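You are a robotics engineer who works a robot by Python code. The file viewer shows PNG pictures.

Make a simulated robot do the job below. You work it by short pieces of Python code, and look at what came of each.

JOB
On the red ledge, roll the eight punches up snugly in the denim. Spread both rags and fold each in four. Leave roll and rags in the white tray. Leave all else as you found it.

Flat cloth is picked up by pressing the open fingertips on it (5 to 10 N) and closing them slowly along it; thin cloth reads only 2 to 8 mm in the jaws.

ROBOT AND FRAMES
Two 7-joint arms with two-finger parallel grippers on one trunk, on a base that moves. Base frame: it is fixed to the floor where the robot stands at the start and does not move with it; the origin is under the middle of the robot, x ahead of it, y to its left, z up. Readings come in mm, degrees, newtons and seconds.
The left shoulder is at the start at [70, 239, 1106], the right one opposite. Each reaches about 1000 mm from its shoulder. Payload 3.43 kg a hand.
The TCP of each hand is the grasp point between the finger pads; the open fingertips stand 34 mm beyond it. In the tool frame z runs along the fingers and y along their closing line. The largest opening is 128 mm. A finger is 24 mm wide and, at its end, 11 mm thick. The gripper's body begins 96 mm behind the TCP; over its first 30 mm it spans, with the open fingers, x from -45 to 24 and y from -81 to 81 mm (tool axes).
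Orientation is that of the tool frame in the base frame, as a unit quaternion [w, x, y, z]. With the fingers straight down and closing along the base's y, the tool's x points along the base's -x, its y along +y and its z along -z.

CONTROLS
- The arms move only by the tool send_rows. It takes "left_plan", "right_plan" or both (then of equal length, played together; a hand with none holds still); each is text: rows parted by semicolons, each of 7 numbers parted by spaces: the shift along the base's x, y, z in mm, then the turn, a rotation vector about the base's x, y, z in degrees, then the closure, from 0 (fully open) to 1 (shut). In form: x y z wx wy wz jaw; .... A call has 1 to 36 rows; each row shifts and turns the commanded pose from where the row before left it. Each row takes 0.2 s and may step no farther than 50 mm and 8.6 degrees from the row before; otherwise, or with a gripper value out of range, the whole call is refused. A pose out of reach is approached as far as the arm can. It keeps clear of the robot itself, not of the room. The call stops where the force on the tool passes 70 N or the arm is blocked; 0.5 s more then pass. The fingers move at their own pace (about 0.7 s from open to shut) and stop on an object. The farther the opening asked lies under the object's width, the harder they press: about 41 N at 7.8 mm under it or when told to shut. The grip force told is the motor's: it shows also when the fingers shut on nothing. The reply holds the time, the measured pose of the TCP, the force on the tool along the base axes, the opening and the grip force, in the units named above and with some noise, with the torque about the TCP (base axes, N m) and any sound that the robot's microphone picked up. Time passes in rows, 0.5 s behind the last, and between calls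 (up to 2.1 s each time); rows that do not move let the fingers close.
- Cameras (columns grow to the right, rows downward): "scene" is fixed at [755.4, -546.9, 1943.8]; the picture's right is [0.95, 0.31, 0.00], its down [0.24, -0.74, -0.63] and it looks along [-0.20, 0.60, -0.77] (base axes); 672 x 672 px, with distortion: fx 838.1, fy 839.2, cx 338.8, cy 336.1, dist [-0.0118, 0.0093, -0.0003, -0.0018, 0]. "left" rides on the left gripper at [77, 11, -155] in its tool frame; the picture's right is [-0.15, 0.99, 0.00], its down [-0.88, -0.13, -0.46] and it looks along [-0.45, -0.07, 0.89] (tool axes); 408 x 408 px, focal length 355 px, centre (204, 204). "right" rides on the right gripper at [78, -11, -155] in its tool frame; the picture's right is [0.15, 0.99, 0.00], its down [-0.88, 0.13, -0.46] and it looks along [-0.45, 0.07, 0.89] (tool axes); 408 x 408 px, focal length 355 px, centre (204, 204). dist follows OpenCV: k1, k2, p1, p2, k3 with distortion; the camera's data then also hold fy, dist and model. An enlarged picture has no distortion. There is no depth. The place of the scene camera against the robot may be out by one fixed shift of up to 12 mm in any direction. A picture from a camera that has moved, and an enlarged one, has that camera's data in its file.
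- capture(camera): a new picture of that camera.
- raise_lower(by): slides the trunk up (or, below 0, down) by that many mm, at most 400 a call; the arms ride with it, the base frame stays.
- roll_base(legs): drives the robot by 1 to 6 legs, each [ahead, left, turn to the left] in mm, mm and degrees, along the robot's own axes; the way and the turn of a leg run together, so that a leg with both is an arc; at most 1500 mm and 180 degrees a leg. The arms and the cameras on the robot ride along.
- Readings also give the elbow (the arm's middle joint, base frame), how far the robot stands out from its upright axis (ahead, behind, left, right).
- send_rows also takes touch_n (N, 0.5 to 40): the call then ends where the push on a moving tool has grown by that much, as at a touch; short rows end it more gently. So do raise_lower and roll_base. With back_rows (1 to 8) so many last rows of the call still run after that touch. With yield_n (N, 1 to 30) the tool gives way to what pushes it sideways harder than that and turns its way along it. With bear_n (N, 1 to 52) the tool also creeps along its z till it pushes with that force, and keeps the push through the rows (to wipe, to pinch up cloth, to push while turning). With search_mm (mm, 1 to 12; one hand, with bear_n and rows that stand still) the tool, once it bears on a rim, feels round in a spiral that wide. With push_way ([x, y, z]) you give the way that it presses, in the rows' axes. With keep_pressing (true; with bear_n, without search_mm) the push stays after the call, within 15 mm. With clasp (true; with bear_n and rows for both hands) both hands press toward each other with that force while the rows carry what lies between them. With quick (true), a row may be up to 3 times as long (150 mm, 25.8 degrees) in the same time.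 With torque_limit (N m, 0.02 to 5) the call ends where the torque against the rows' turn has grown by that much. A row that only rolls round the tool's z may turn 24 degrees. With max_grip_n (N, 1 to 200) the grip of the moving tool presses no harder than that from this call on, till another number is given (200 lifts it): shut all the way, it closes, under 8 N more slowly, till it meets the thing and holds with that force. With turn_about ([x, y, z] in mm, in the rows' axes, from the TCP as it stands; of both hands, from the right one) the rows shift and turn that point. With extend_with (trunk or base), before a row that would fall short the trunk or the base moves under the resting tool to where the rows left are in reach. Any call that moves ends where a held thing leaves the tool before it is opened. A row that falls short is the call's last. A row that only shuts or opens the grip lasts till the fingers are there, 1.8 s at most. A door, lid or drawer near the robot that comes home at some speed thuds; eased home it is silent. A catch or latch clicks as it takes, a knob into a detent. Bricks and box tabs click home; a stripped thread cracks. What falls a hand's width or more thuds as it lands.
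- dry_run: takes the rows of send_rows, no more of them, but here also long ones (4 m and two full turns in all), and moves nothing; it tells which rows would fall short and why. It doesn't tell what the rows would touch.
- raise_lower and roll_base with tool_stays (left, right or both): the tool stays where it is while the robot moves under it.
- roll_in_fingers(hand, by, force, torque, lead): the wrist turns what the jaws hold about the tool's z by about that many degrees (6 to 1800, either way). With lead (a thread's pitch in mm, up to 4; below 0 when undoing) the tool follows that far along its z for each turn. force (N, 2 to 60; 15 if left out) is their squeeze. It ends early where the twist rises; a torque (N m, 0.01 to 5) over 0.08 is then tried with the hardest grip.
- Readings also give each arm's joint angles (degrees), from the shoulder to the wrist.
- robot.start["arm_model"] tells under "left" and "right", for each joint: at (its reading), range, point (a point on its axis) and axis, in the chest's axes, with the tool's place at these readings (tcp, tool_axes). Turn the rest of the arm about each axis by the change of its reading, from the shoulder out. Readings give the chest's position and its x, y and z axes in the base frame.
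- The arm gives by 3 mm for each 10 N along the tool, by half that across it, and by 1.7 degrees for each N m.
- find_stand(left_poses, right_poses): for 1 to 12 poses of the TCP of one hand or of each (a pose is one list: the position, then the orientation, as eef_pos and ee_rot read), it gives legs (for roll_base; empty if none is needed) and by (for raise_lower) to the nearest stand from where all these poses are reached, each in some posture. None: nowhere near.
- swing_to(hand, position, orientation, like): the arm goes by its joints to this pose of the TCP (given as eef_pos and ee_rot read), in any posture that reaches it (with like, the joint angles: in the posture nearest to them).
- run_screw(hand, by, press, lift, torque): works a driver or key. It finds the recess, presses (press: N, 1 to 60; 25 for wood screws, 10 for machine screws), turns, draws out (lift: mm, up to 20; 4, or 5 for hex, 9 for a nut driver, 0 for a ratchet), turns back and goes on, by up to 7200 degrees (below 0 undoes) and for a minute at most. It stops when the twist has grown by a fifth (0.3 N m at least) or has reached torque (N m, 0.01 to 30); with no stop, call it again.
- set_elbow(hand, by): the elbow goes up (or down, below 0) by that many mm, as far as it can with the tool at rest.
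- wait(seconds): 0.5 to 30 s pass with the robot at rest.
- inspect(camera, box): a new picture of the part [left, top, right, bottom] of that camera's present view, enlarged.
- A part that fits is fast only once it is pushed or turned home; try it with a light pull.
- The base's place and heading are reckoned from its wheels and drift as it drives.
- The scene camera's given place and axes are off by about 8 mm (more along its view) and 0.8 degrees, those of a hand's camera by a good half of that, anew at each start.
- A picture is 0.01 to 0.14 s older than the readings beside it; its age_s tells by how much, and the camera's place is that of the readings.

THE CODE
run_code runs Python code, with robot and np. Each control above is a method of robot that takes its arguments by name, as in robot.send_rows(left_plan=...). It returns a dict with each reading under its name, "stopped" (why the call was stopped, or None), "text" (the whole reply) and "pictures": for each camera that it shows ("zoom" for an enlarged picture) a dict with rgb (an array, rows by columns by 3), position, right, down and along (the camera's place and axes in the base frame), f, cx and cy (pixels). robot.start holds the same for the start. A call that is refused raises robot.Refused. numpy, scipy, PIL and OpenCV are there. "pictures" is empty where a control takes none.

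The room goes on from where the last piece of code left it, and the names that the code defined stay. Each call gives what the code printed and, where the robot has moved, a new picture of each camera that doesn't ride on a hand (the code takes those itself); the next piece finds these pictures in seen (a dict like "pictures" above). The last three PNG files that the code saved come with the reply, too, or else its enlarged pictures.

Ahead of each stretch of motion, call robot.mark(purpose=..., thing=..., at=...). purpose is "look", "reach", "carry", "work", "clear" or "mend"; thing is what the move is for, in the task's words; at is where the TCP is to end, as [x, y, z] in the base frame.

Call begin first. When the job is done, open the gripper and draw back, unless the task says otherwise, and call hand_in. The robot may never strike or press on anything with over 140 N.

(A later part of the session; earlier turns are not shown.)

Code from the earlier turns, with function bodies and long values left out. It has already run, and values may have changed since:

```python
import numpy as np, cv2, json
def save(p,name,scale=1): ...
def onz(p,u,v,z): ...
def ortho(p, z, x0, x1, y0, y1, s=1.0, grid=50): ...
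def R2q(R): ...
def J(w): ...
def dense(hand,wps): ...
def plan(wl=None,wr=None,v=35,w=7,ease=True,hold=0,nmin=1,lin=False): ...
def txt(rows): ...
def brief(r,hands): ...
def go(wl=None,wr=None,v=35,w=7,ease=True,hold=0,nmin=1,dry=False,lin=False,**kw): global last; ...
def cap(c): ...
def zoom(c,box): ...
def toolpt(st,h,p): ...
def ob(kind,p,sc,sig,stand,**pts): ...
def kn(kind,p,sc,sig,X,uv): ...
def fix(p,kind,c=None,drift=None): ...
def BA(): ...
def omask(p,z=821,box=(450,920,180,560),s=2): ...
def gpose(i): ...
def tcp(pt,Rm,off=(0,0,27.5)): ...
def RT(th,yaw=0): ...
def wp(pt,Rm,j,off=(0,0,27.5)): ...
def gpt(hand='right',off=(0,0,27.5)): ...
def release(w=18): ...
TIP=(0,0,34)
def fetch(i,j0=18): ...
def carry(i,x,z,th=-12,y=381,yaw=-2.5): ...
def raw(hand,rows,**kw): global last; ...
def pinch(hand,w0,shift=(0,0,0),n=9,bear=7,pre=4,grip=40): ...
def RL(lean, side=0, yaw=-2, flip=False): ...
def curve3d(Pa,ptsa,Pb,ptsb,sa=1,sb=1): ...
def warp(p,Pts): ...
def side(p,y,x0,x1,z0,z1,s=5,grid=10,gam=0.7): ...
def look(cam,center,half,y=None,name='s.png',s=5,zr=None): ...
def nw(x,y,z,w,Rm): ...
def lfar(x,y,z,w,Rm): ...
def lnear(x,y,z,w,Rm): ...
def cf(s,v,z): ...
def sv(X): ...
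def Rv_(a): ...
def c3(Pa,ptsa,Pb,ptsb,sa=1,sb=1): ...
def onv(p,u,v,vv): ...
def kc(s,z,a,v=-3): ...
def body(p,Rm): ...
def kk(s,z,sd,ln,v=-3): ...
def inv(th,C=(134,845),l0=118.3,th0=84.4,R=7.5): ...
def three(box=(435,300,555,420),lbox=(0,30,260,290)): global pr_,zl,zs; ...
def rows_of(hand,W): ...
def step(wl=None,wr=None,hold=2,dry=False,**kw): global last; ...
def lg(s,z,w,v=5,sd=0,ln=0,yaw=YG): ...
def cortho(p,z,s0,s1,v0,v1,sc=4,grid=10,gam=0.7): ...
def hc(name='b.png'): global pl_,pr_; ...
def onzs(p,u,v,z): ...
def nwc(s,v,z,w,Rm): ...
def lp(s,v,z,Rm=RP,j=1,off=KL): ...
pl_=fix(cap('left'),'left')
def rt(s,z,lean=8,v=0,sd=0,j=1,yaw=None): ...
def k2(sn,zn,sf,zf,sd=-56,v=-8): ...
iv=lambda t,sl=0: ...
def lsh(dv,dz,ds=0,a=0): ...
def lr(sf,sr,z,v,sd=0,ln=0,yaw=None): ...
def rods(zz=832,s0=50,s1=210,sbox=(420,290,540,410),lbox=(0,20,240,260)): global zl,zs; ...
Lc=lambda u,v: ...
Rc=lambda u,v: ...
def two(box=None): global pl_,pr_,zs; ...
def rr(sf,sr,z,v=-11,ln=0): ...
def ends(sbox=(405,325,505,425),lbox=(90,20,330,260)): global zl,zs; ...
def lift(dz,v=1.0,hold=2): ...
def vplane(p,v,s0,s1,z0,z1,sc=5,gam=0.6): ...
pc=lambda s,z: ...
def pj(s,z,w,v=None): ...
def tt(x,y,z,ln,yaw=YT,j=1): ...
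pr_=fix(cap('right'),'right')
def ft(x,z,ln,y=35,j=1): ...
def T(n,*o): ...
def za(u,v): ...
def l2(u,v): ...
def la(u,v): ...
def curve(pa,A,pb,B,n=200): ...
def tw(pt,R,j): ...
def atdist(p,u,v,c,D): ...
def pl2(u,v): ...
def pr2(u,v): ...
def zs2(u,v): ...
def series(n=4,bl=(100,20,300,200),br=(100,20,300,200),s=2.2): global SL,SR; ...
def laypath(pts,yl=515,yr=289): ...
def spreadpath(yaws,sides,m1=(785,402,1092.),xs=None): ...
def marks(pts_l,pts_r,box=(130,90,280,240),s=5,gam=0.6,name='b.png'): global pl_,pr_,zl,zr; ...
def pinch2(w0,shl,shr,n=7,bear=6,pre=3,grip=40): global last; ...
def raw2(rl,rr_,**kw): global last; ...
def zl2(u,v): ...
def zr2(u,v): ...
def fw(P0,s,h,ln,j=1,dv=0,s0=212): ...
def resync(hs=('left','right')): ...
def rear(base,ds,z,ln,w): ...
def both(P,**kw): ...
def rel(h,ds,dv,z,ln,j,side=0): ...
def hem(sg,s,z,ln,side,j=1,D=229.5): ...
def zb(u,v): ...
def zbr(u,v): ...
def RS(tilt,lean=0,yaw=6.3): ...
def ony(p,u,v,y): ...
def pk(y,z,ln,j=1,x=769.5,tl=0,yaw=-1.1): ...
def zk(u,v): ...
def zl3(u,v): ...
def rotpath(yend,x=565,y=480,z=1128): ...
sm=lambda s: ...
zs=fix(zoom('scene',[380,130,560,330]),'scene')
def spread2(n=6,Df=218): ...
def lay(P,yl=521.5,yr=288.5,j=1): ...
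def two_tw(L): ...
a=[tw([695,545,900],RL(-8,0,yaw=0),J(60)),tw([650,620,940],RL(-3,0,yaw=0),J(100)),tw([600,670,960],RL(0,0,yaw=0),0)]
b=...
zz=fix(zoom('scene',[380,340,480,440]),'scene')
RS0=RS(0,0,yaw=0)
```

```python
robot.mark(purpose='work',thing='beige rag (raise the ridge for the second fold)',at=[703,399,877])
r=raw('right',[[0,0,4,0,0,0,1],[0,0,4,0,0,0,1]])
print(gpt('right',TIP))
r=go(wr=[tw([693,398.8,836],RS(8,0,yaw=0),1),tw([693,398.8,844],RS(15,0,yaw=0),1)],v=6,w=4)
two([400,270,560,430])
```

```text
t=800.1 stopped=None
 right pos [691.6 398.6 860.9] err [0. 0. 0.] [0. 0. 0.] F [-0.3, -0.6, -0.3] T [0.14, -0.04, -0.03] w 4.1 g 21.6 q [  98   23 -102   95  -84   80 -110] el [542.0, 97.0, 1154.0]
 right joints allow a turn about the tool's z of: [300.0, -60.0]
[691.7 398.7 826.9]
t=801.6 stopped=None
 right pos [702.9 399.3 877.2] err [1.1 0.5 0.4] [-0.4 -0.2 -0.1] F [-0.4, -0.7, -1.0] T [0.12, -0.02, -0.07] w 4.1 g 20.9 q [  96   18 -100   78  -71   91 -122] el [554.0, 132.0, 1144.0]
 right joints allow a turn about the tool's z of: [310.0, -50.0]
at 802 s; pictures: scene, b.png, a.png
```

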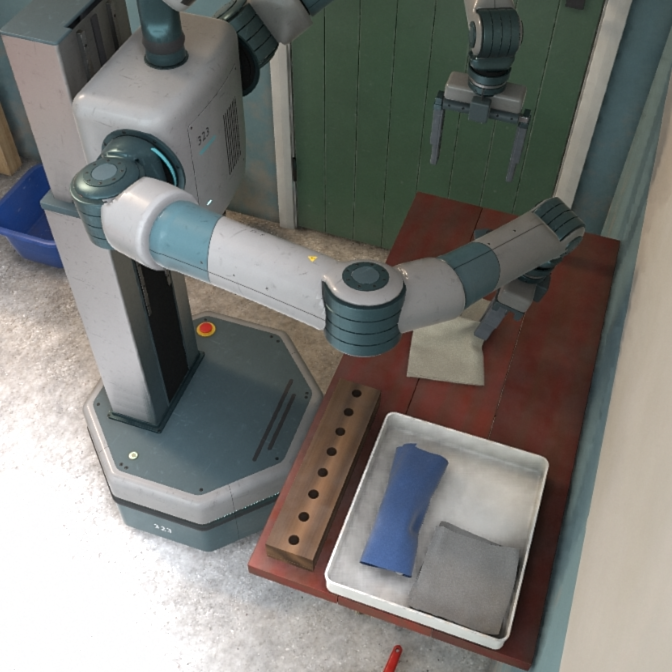

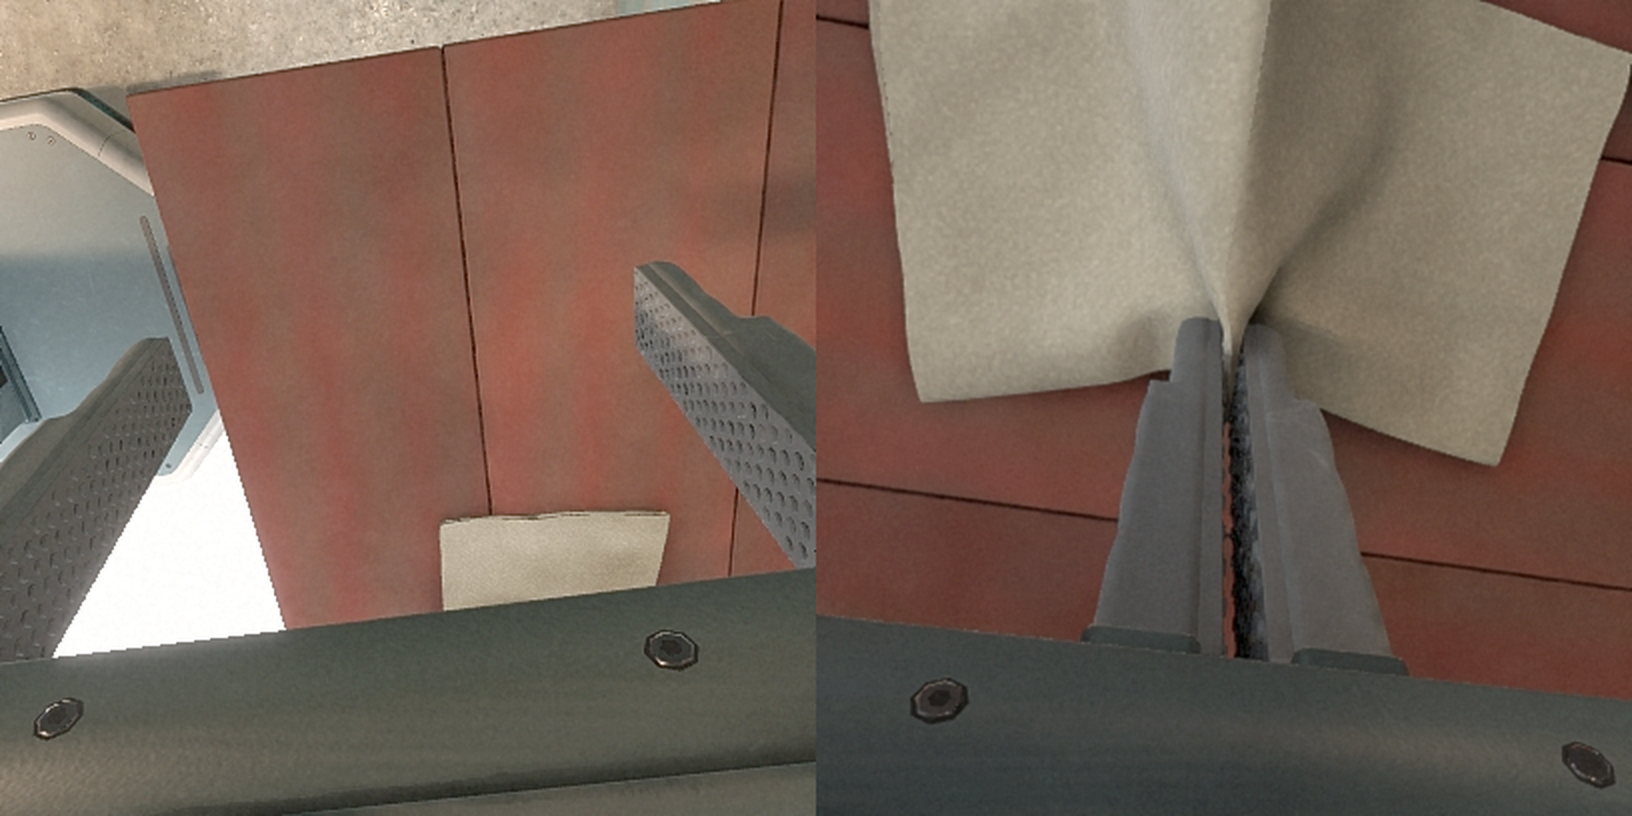

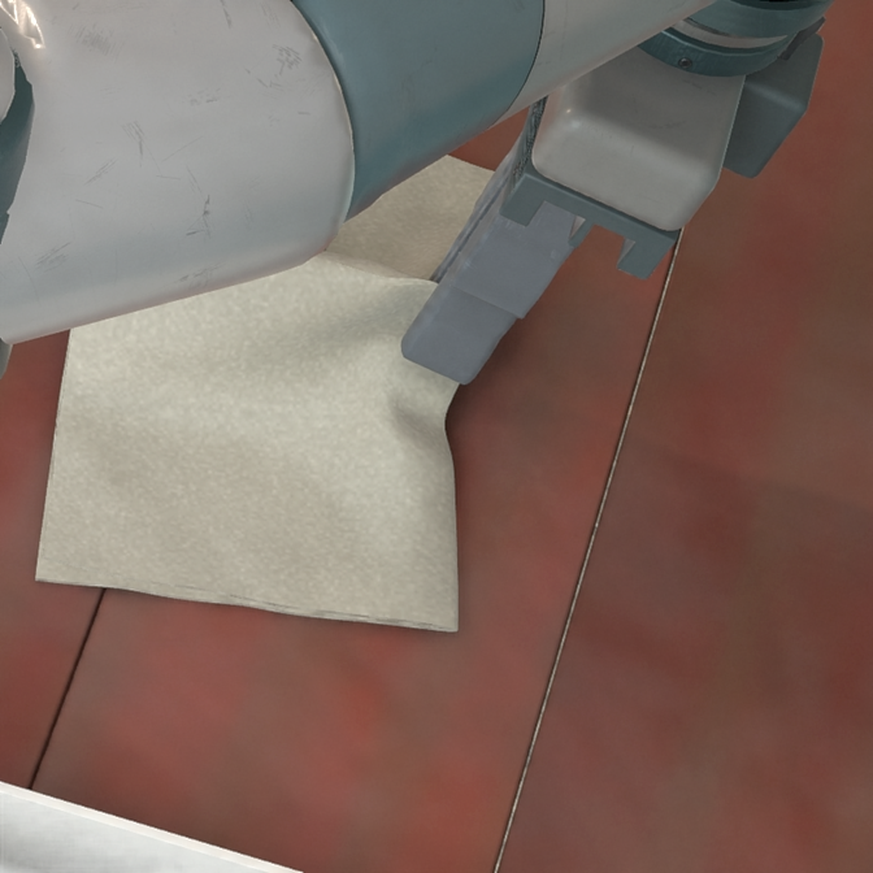

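```python
robot.mark(purpose='reach',thing='beige rag (centre of the ridge)',at=[638,399,866])
r=go(wr=[tw([693,398.8,843],RS(15,0,yaw=0),J(20)),tw([691,398.8,842],RS(14,0,yaw=0),J(58)),tw([668,398.8,840],RS(4,0,yaw=0),J(58)),tw([642,398.8,834],RS(-5,0,yaw=0),J(58))],v=[0.6,1.0,12,12],w=5)
two([400,270,560,430])
```

```text
t=804.6 stopped=None
 right pos [639.9 398.9 868.8] err [0.9 0.1 0.9] [-0.3  0.1 -0.1] F [1.0, -0.2, 0.0] T [0.05, 0.2, 0.0] w 58.8 g 0.0 q [ 100   26 -104  109  -89   78  -98] el [533.0, 78.0, 1171.0]
 right joints allow a turn about the tool's z of: [270.0, -70.0]
at 805 s; pictures: scene, b.png, a.png
```

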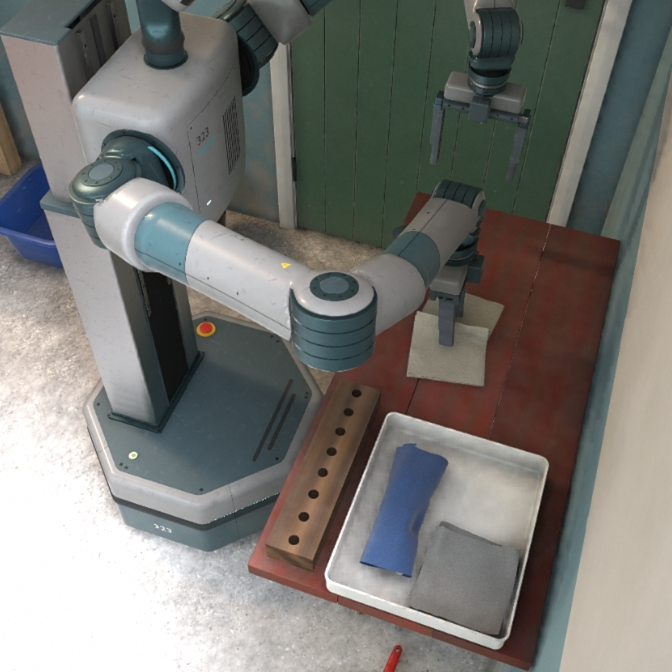

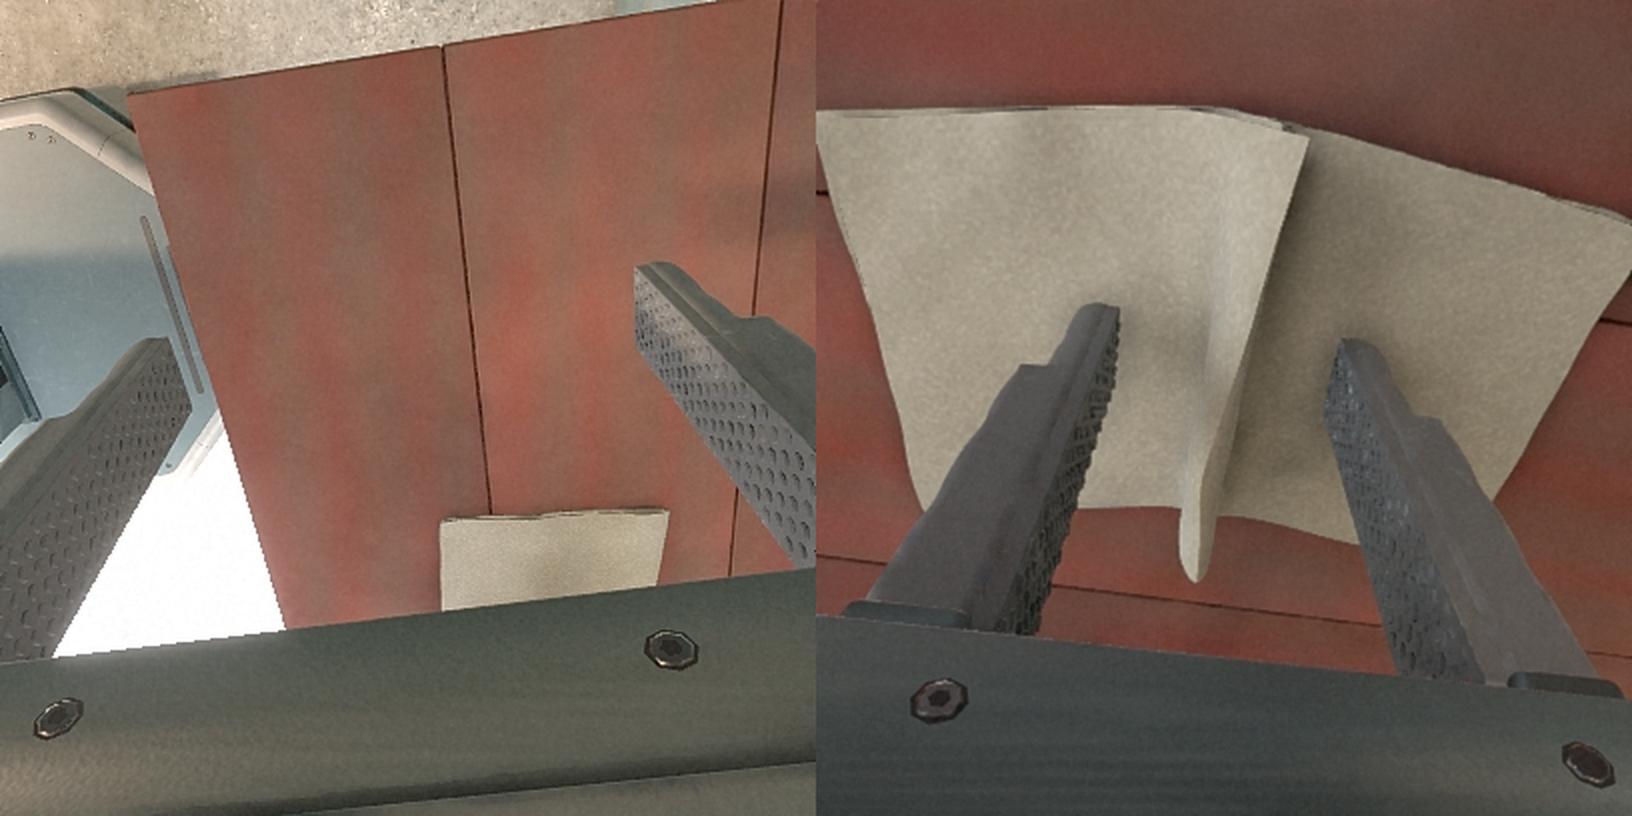

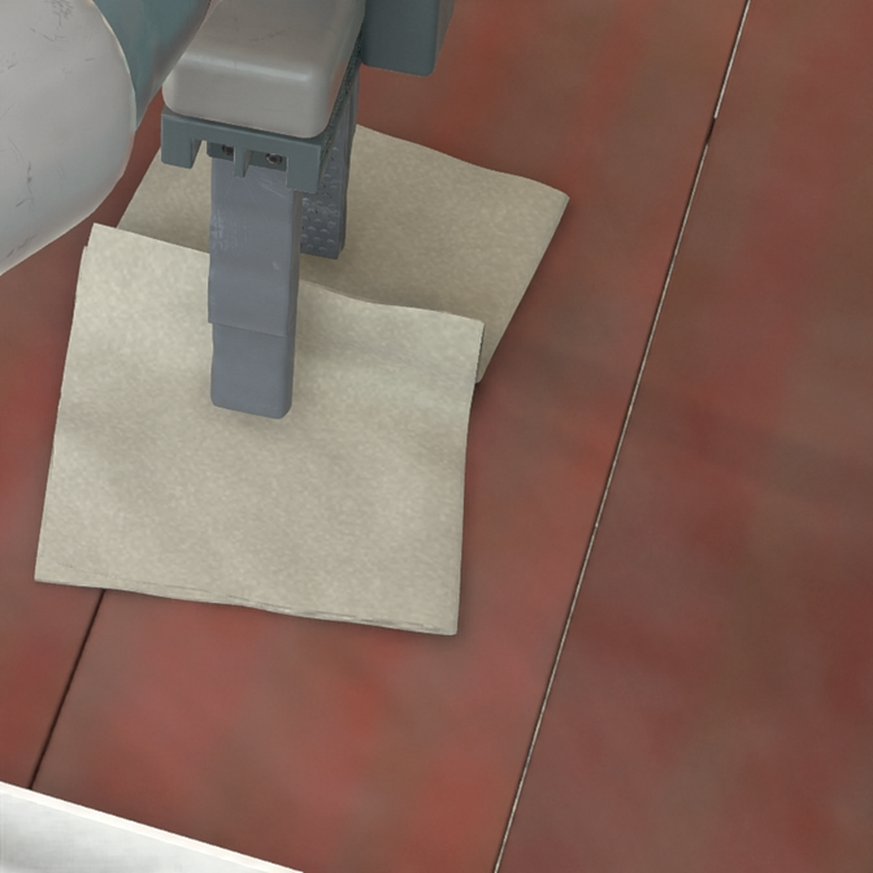

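```python
A=T('ridge hem end',(pr_,(1308-816)/2,140/2),(zs,93/1.3,225/1.3))
B=T('ridge nose end',(pr_,(1196-816)/2,581/2),(zs,483/1.3,322/1.3))
print((A+B)/2,np.degrees(np.arctan2(B[2]-A[2],B[0]-A[0])),np.degrees(np.arctan2(B[1]-A[1],B[0]-A[0])))
for n,(u,v) in dict(nr=(36,580),fr=(456,633),fl=(568,196)).items(): print(n,np.round(onz(zs,u/1.3,v/1.3,824),1))
for n,(u,v) in dict(nl=(440,520),fl=(668,510)).items(): print('L',n,np.round(onz(pl_,u/2,v/2,824),1))
```

```text
ridge hem end [579.4 408.6 846.6] [0.1, 0.1]
ridge nose end [706.3 400.3 856.9] [0.2, 0.2]
[642.9 404.5 851.7] 4.639111536342557 -3.755112491577263
nr [597.6 283.5 824. ]
fr [723.5 305.6 824. ]
fl [719.8 491.  824. ]
L nl [594.  506.3 824. ]
L fl [720.3 494.6 824. ]
at 805 s; pictures: none, as the robot has not moved
```

```python
robot.mark(purpose='reach',thing='beige rag (centre of the ridge)',at=[642,398,860])
Rg=RS(-5,0,yaw=-1.5)
r=go(wr=[tw([645,398,826.5],Rg,J(54))],v=4,ease=False)
rows=[[0,0,0,0,0,0,J(w)] for w in (46,38,30,22,15,8,0,0,0)]
r=raw('right',rows,max_grip_n=25)
two([400,270,560,430])
```

```text
t=805.6 stopped=None
 right pos [643.  398.6 861. ] err [1.  0.5 0.6] [-0.3  0.3 -0.1] F [0.0, -0.5, 0.4] T [0.08, 0.01, 0.01] w 55.8 g 0.1 q [ 100   26 -104  108  -90   78  -96] el [535.0, 79.0, 1166.0]
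 right joints allow a turn about the tool's z of: [270.0, -70.0]
t=809.0 stopped=None
 right pos [643.  398.6 861.3] err [0. 0. 0.] [0. 0. 0.] F [-0.7, -0.3, 2.5] T [0.09, -0.07, 0.01] w 4.1 g 25.4 q [ 100   26 -104  108  -90   78  -96] el [534.0, 79.0, 1166.0]
 right joints allow a turn about the tool's z of: [270.0, -70.0]
at 809 s; pictures: scene, b.png, a.png
```

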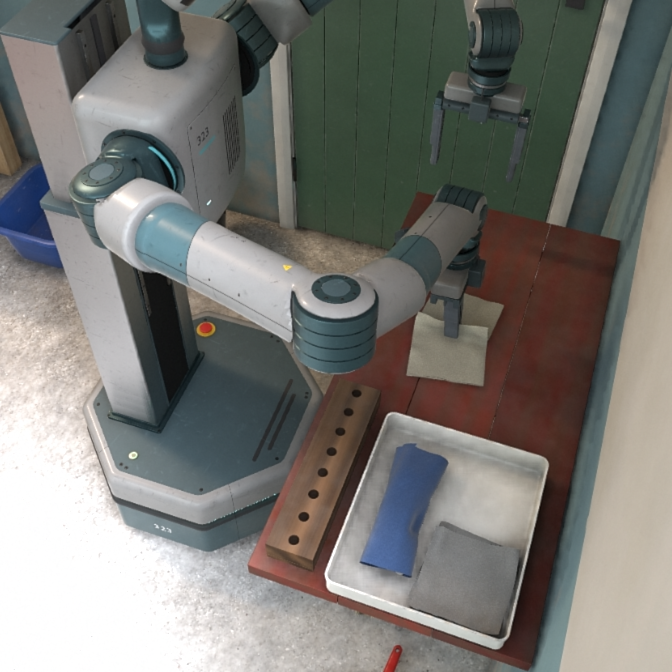

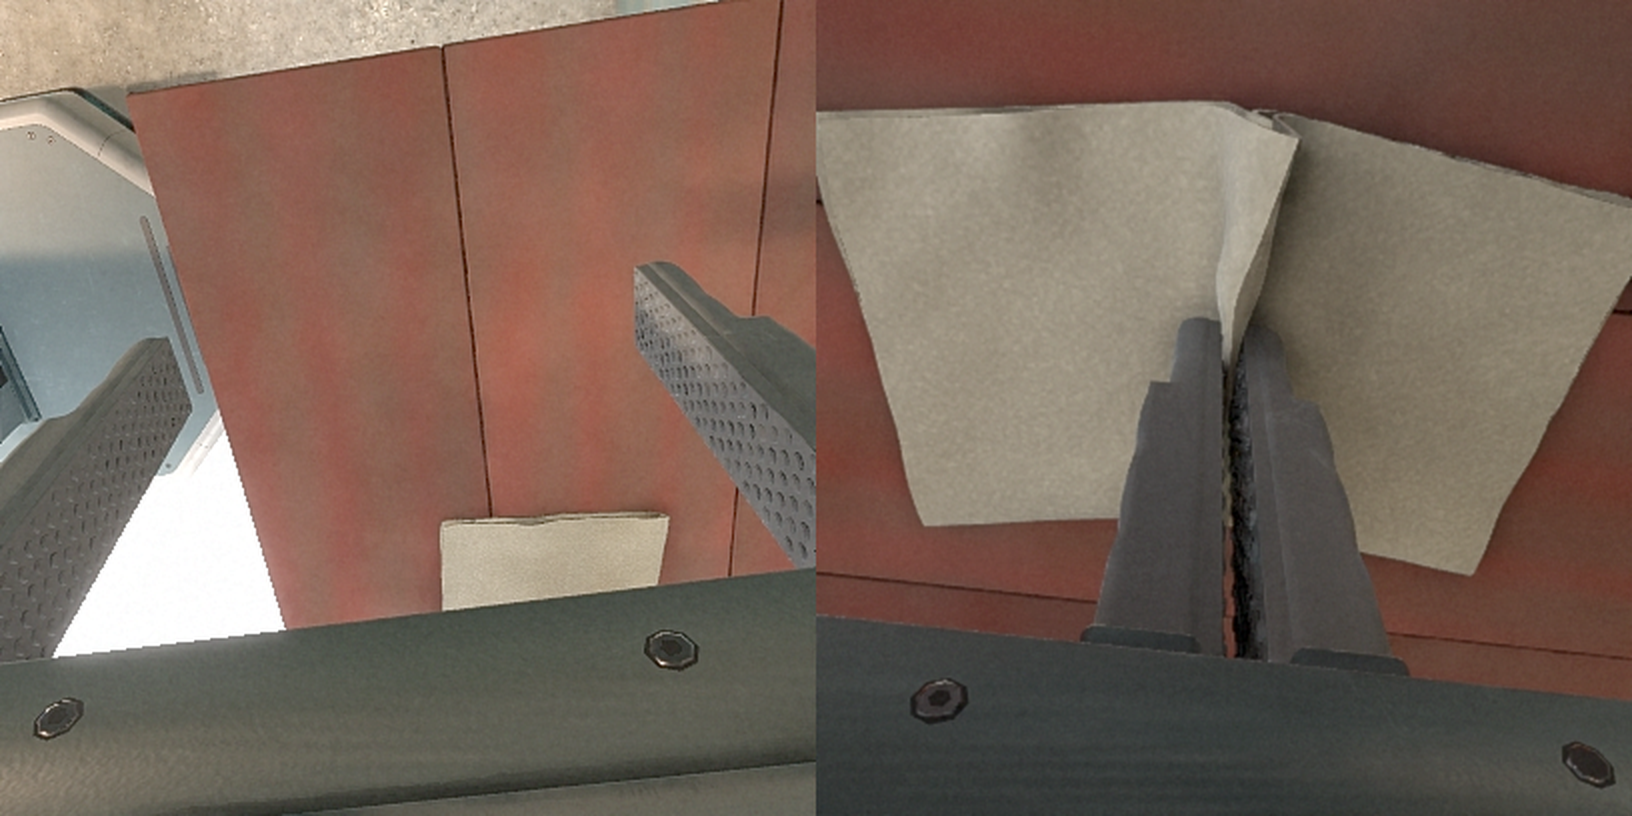

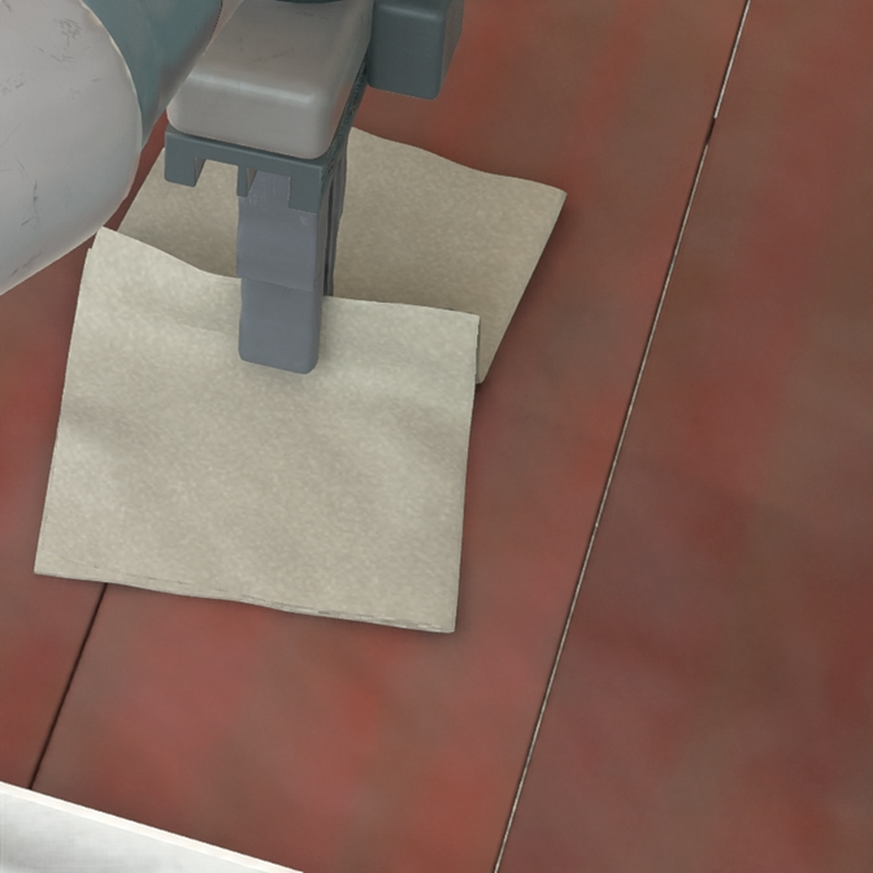

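```python
robot.mark(purpose='carry',thing='beige rag (fold in four, to the white tray)',at=[774,255,990])
W=[tw([645,398,860],RS(-4,0,yaw=-1.5),1),tw([646,398,915],RS(-2,0,yaw=-1.3),1),tw([662,385,952],RS(0,0,yaw=-1.1),1),tw([735,315,965],RS(0,0,yaw=-1.1),1),pk(255,958,0,x=770)]
go(wr=W,v=[14,16,18,24,20],dry=True)
r=go(wr=W,v=[14,16,18,24,20])
two([440,300,600,460])
```

```text
18 rows: every row is in reach
t=813.6 stopped=None
 right pos [774.  254.1 991.2] err [-0.2 -0.9 -0.8] [-0.  -0.3 -0. ] F [-0.5, 0.3, -0.2] T [-0.07, -0.08, -0.01] w 3.7 g 24.4 q [ 106   32  -99   77  -77   92 -134] el [507.0, 39.0, 1207.0]
 right joints allow a turn about the tool's z of: [320.0, -30.0]
at 815 s; pictures: scene, b.png, a.png
```

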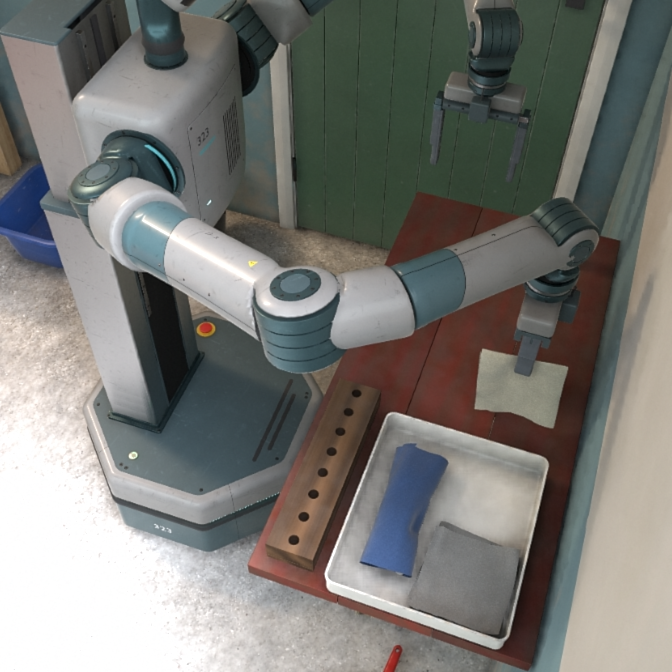

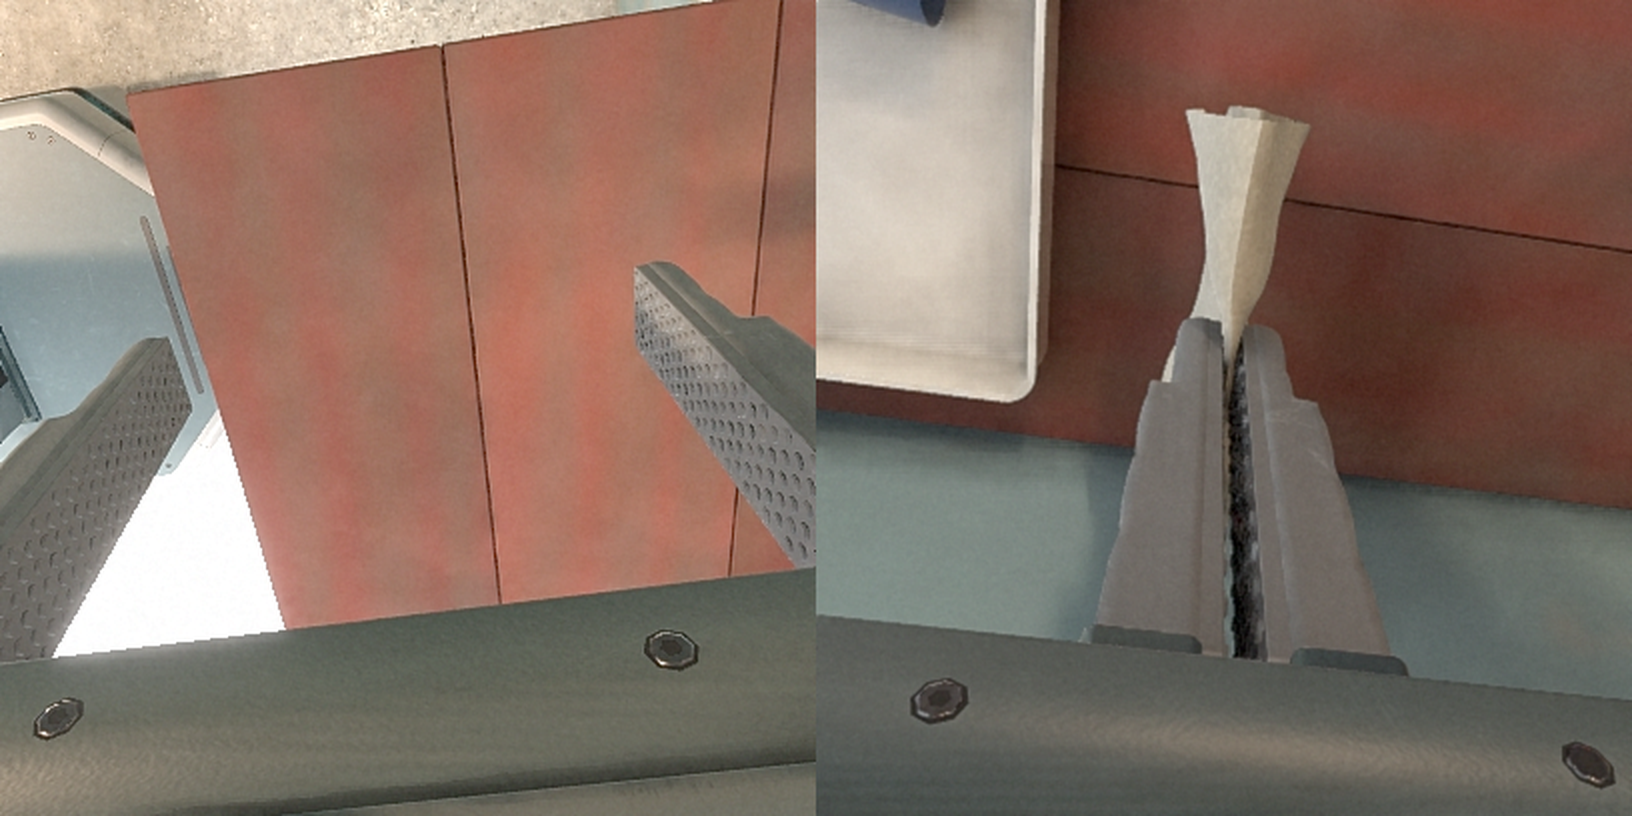

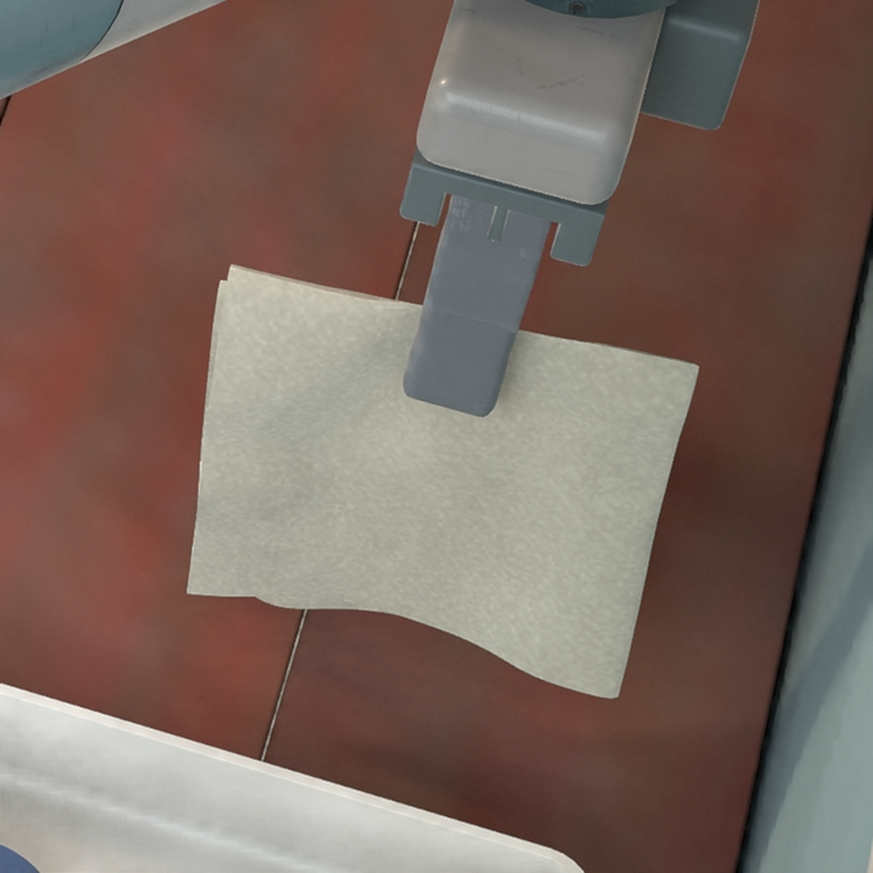

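```python
print('tips',gpt('right',TIP))
for n,(u,v) in dict(tl=(231,265),tr=(698,365),bl=(188,593),br=(618,697),bm=(400,613)).items(): print(n,np.round(ony(zs,u/1.3,v/1.3,254),1),np.round(ony(zs,u/1.3,v/1.3,240),1))
T('bl',(pr_,(1186-816)/2,110/2),(zs,188/1.3,593/1.3))
T('tl',(pr_,(1262-816)/2,120/2),(zs,231/1.3,265/1.3))
for n,(u,v) in dict(rim1=(1038-816,10),rim2=(1030-816,200),rim3=(1026-816,370),rimx=(830-816,380),rimx2=(1000-816,398)).items(): print(n,np.round(onz(pr_,u/2,v/2,860),1))
zt=fix(zoom('scene',[310,400,570,660]),'scene')
im=ortho(zt,828,570,870,-140,220,s=2.6,grid=25); save(im,'c.png',1)
save(zt,'a.png',1.3)
```

```text
tips [774.2 255.  958. ]
tl [711.4 254.  979.7] [712.1 240.  996.6]
tr [835.8 254.  988. ] [ 834.4  240.  1004.7]
bl [719.5 254.  827.1] [720.1 240.  846.7]
br [845.8 254.  833.7] [844.2 240.  853.2]
bm [780.  254.  845.4] [779.5 240.  864.7]
bl [719.6 234.5 854.2] [0.8, 0.8]
tl [710.  255.2 977.8] [1.3, 1.3]
rim1 [693.3 180.8 860. ]
rim2 [758.  178.4 860. ]
rim3 [830.3 177.  860. ]
rimx [845.8  92.9 860. ]
rimx2 [845.3 165.8 860. ]
at 815 s; pictures: c.png, a.png
```

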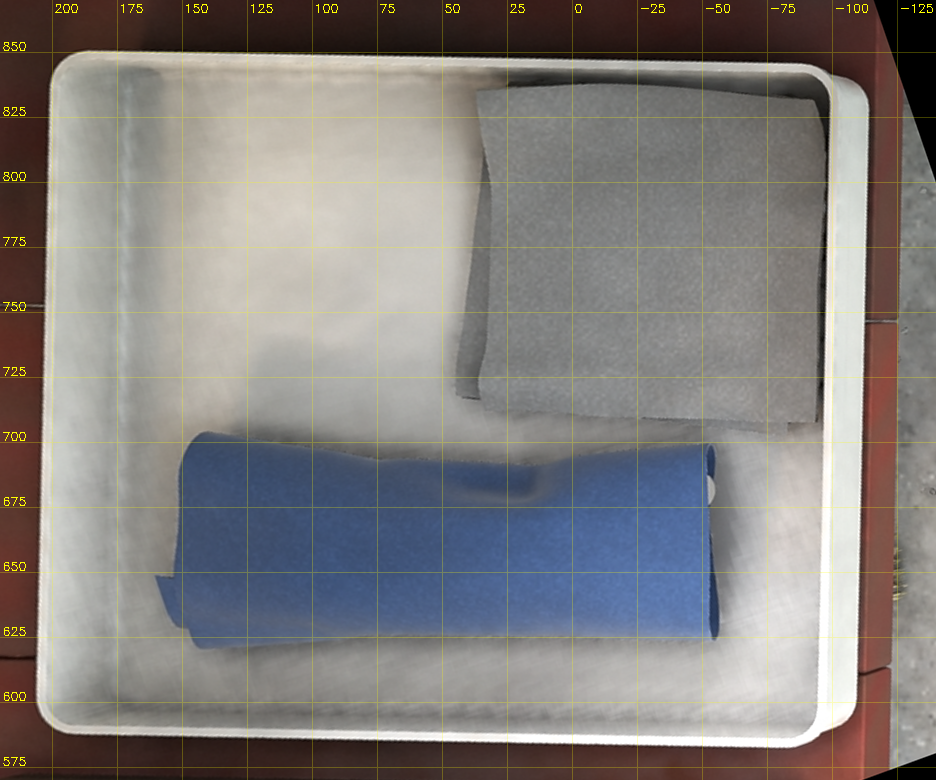

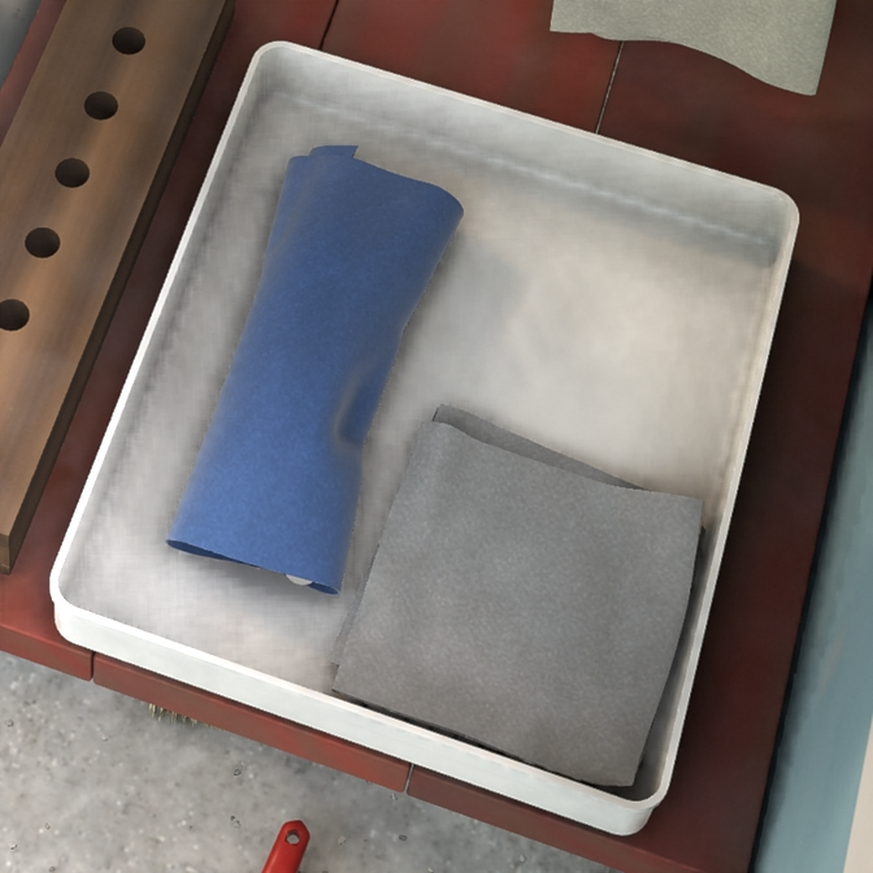

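```python
X=768.5
W=[pk(232,946,0,x=X,tl=2),pk(216,934,1,x=X,tl=3.5),pk(190,929,3,x=X,tl=3.5),pk(160,914,6,x=X,tl=3.5),pk(125,891,9,x=X,tl=3.5),pk(96,868,11,x=X,tl=3.5),pk(78,849,12,x=X,tl=3.5),pk(68,840,12,x=X,tl=3.5)]
vv=[12,11,12,14,15,14,11,7]
go(wr=W,v=vv,dry=True)
robot.mark(purpose='carry',thing='beige rag (folded in four, into the white tray)',at=[771,61,873])
r=go(wr=W,v=vv)
two([400,400,570,570])
```

```text
21 rows: every row is in reach
t=819.4 stopped=None
 right pos [770.8  59.9 872.9] err [-0.2 -1.  -0.3] [-0.2 -0.3 -0.1] F [0.4, -0.6, 0.6] T [0.12, 0.07, 0.01] w 3.7 g 24.3 q [  94   48  -97   66  -74   86 -161] el [448.0, -61.0, 1122.0]
 right joints allow a turn about the tool's z of: [340.0, -10.0]
at 819 s; pictures: scene, b.png, a.png
```

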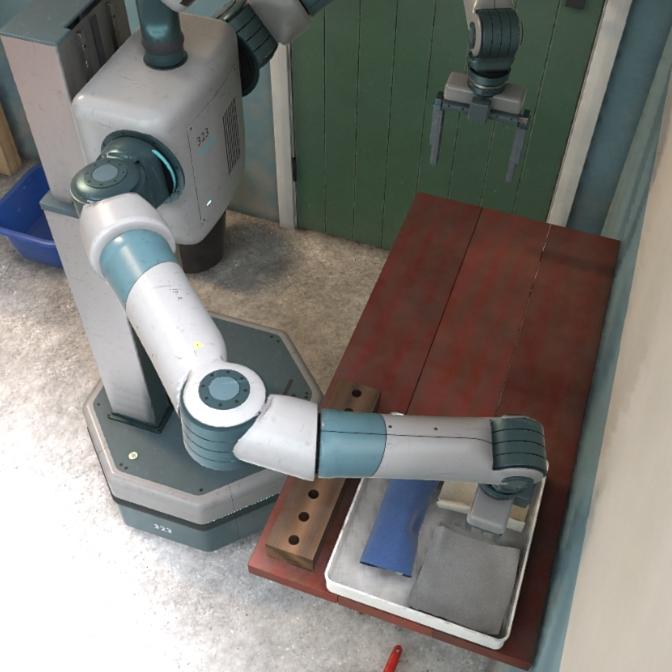

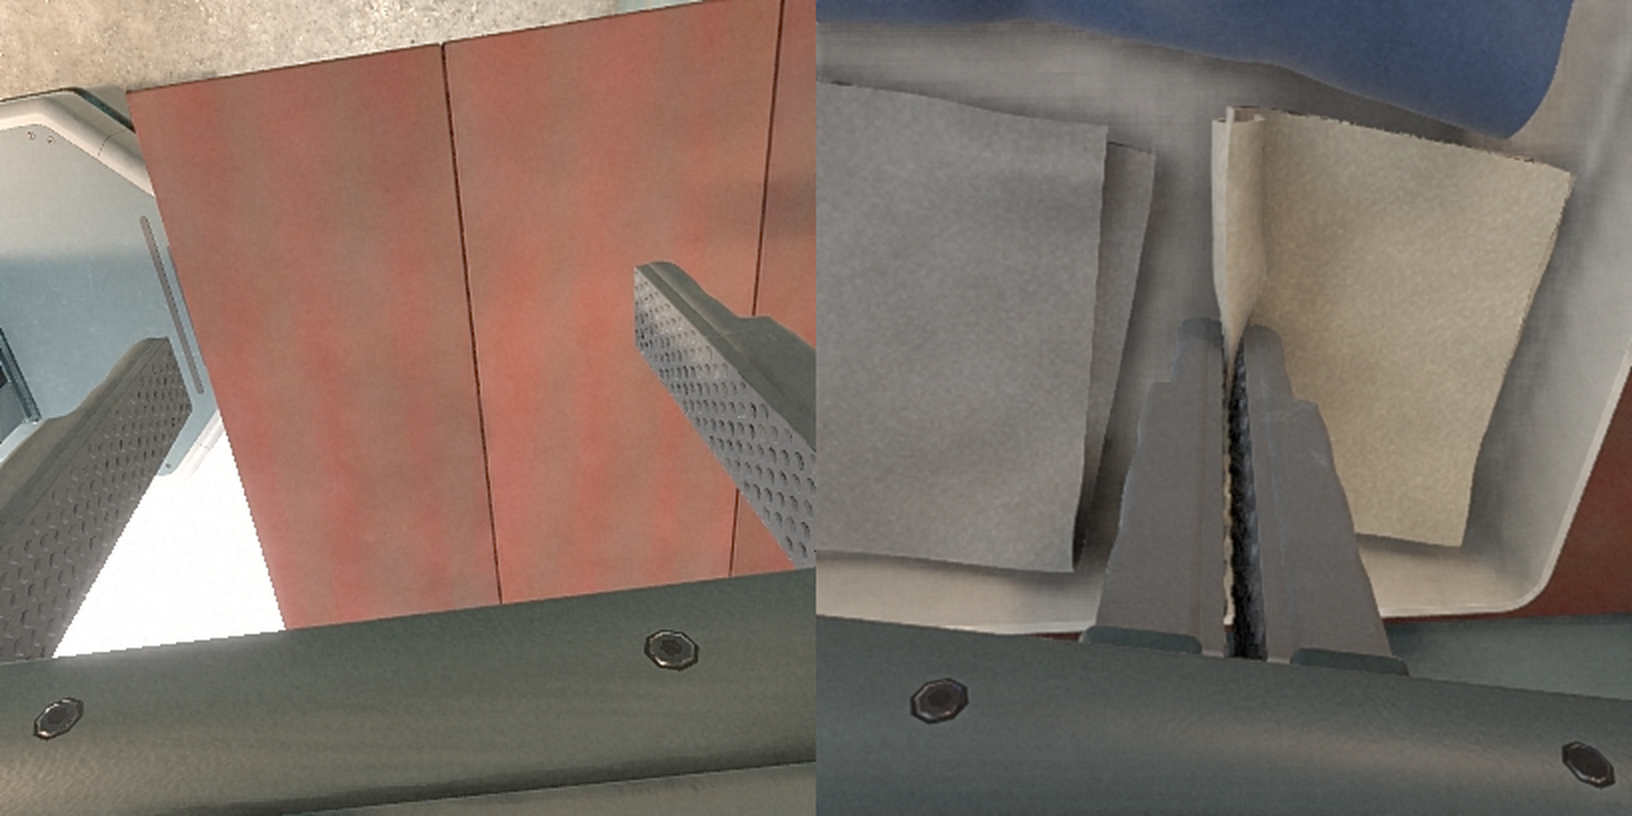

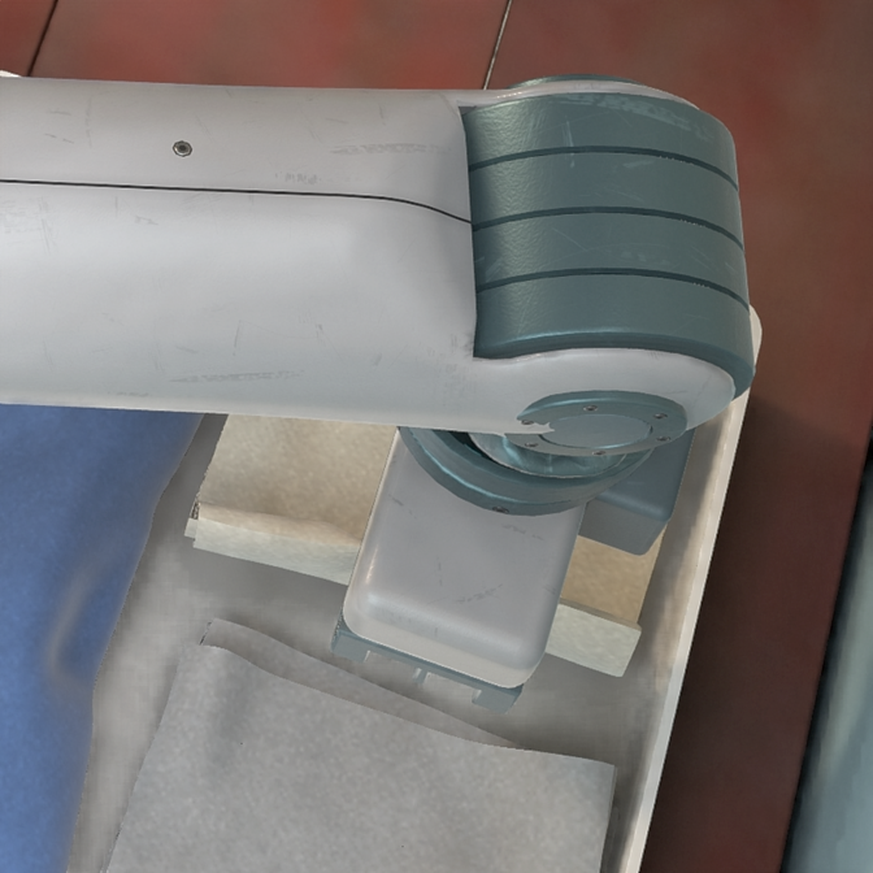

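```python
zr=fix(zoom('right',[170,35,270,135]),'right'); save((255*(zr['rgb']/255.)**0.75).astype(np.uint8),'b.png',2)
z2=fix(zoom('scene',[430,485,470,525]),'scene'); save(z2,'a.png',1.3)
for n,(u,v) in dict(h1=(1572-816,176),h2=(1462-816,546),h3=(1505-816,350),g1=(1155-816,153),g2=(1107-816,127),g3=(1073-816,571)).items(): print(n,np.round(onz(pr_,u/2,v/2,828),1))
print(gpt('right',TIP))
```

```text
h1 [710.9 169.7 828. ]
h2 [843.3 170.3 828. ]
h3 [766.  164.3 828. ]
g1 [716.7  45.4 828. ]
g2 [711.7  32.9 828. ]
g3 [847.8  28.7 828. ]
[769.1  68.  840. ]
at 819 s; pictures: b.png, a.png
```

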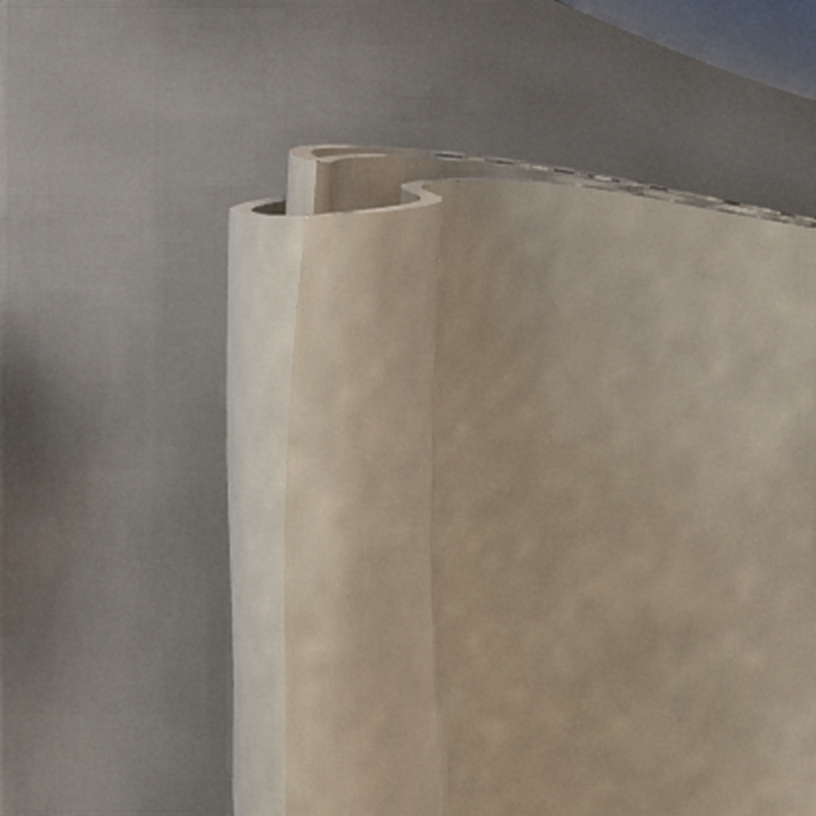

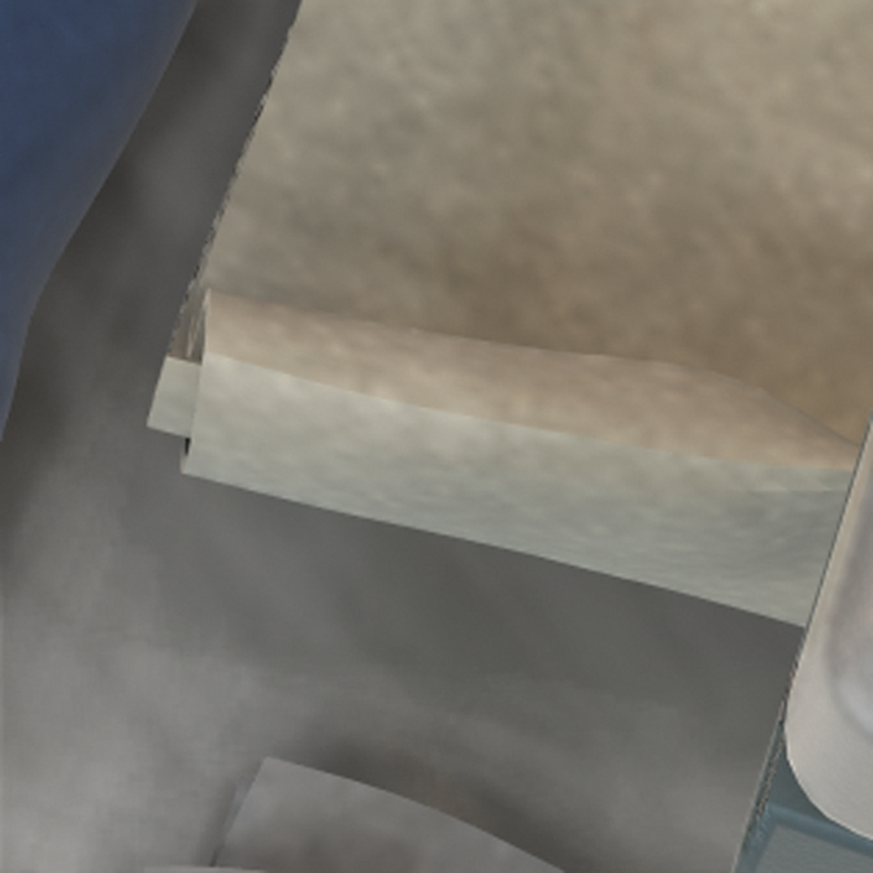

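```python
W=[pk(62,841,11,J(14),x=X,tl=3.5),pk(56,843,10,J(24),x=X,tl=3.5),pk(47,847,8,J(26),x=X,tl=3),pk(38,855,6,J(28),x=X,tl=2),pk(36,875,4,J(32),x=X,tl=1),pk(48,915,0,J(50),x=X-4,tl=0),pk(85,960,0,J(90),x=X-15,tl=0)]
vv=[3,3,5,6,10,18,22]
go(wr=W,v=vv,dry=True,ease=False)
robot.mark(purpose='clear',thing='beige rag (let go in the tray)',at=[755,85,994])
r=go(wr=W,v=vv,ease=False)
two([400,400,570,570])
```

```text
15 rows: every row is in reach
t=822.8 stopped=None
 right pos [754.2  84.1 993.6] err [-0.2 -0.9 -0.4] [-0.  -0.2 -0. ] F [0.2, -1.2, -0.5] T [0.23, 0.04, -0.01] w 89.8 g 0.0 q [ 107   47  -99   77  -80   95 -149] el [443.0, -55.0, 1193.0]
 right joints allow a turn about the tool's z of: [330.0, -20.0]
at 823 s; pictures: scene, b.png, a.png
```

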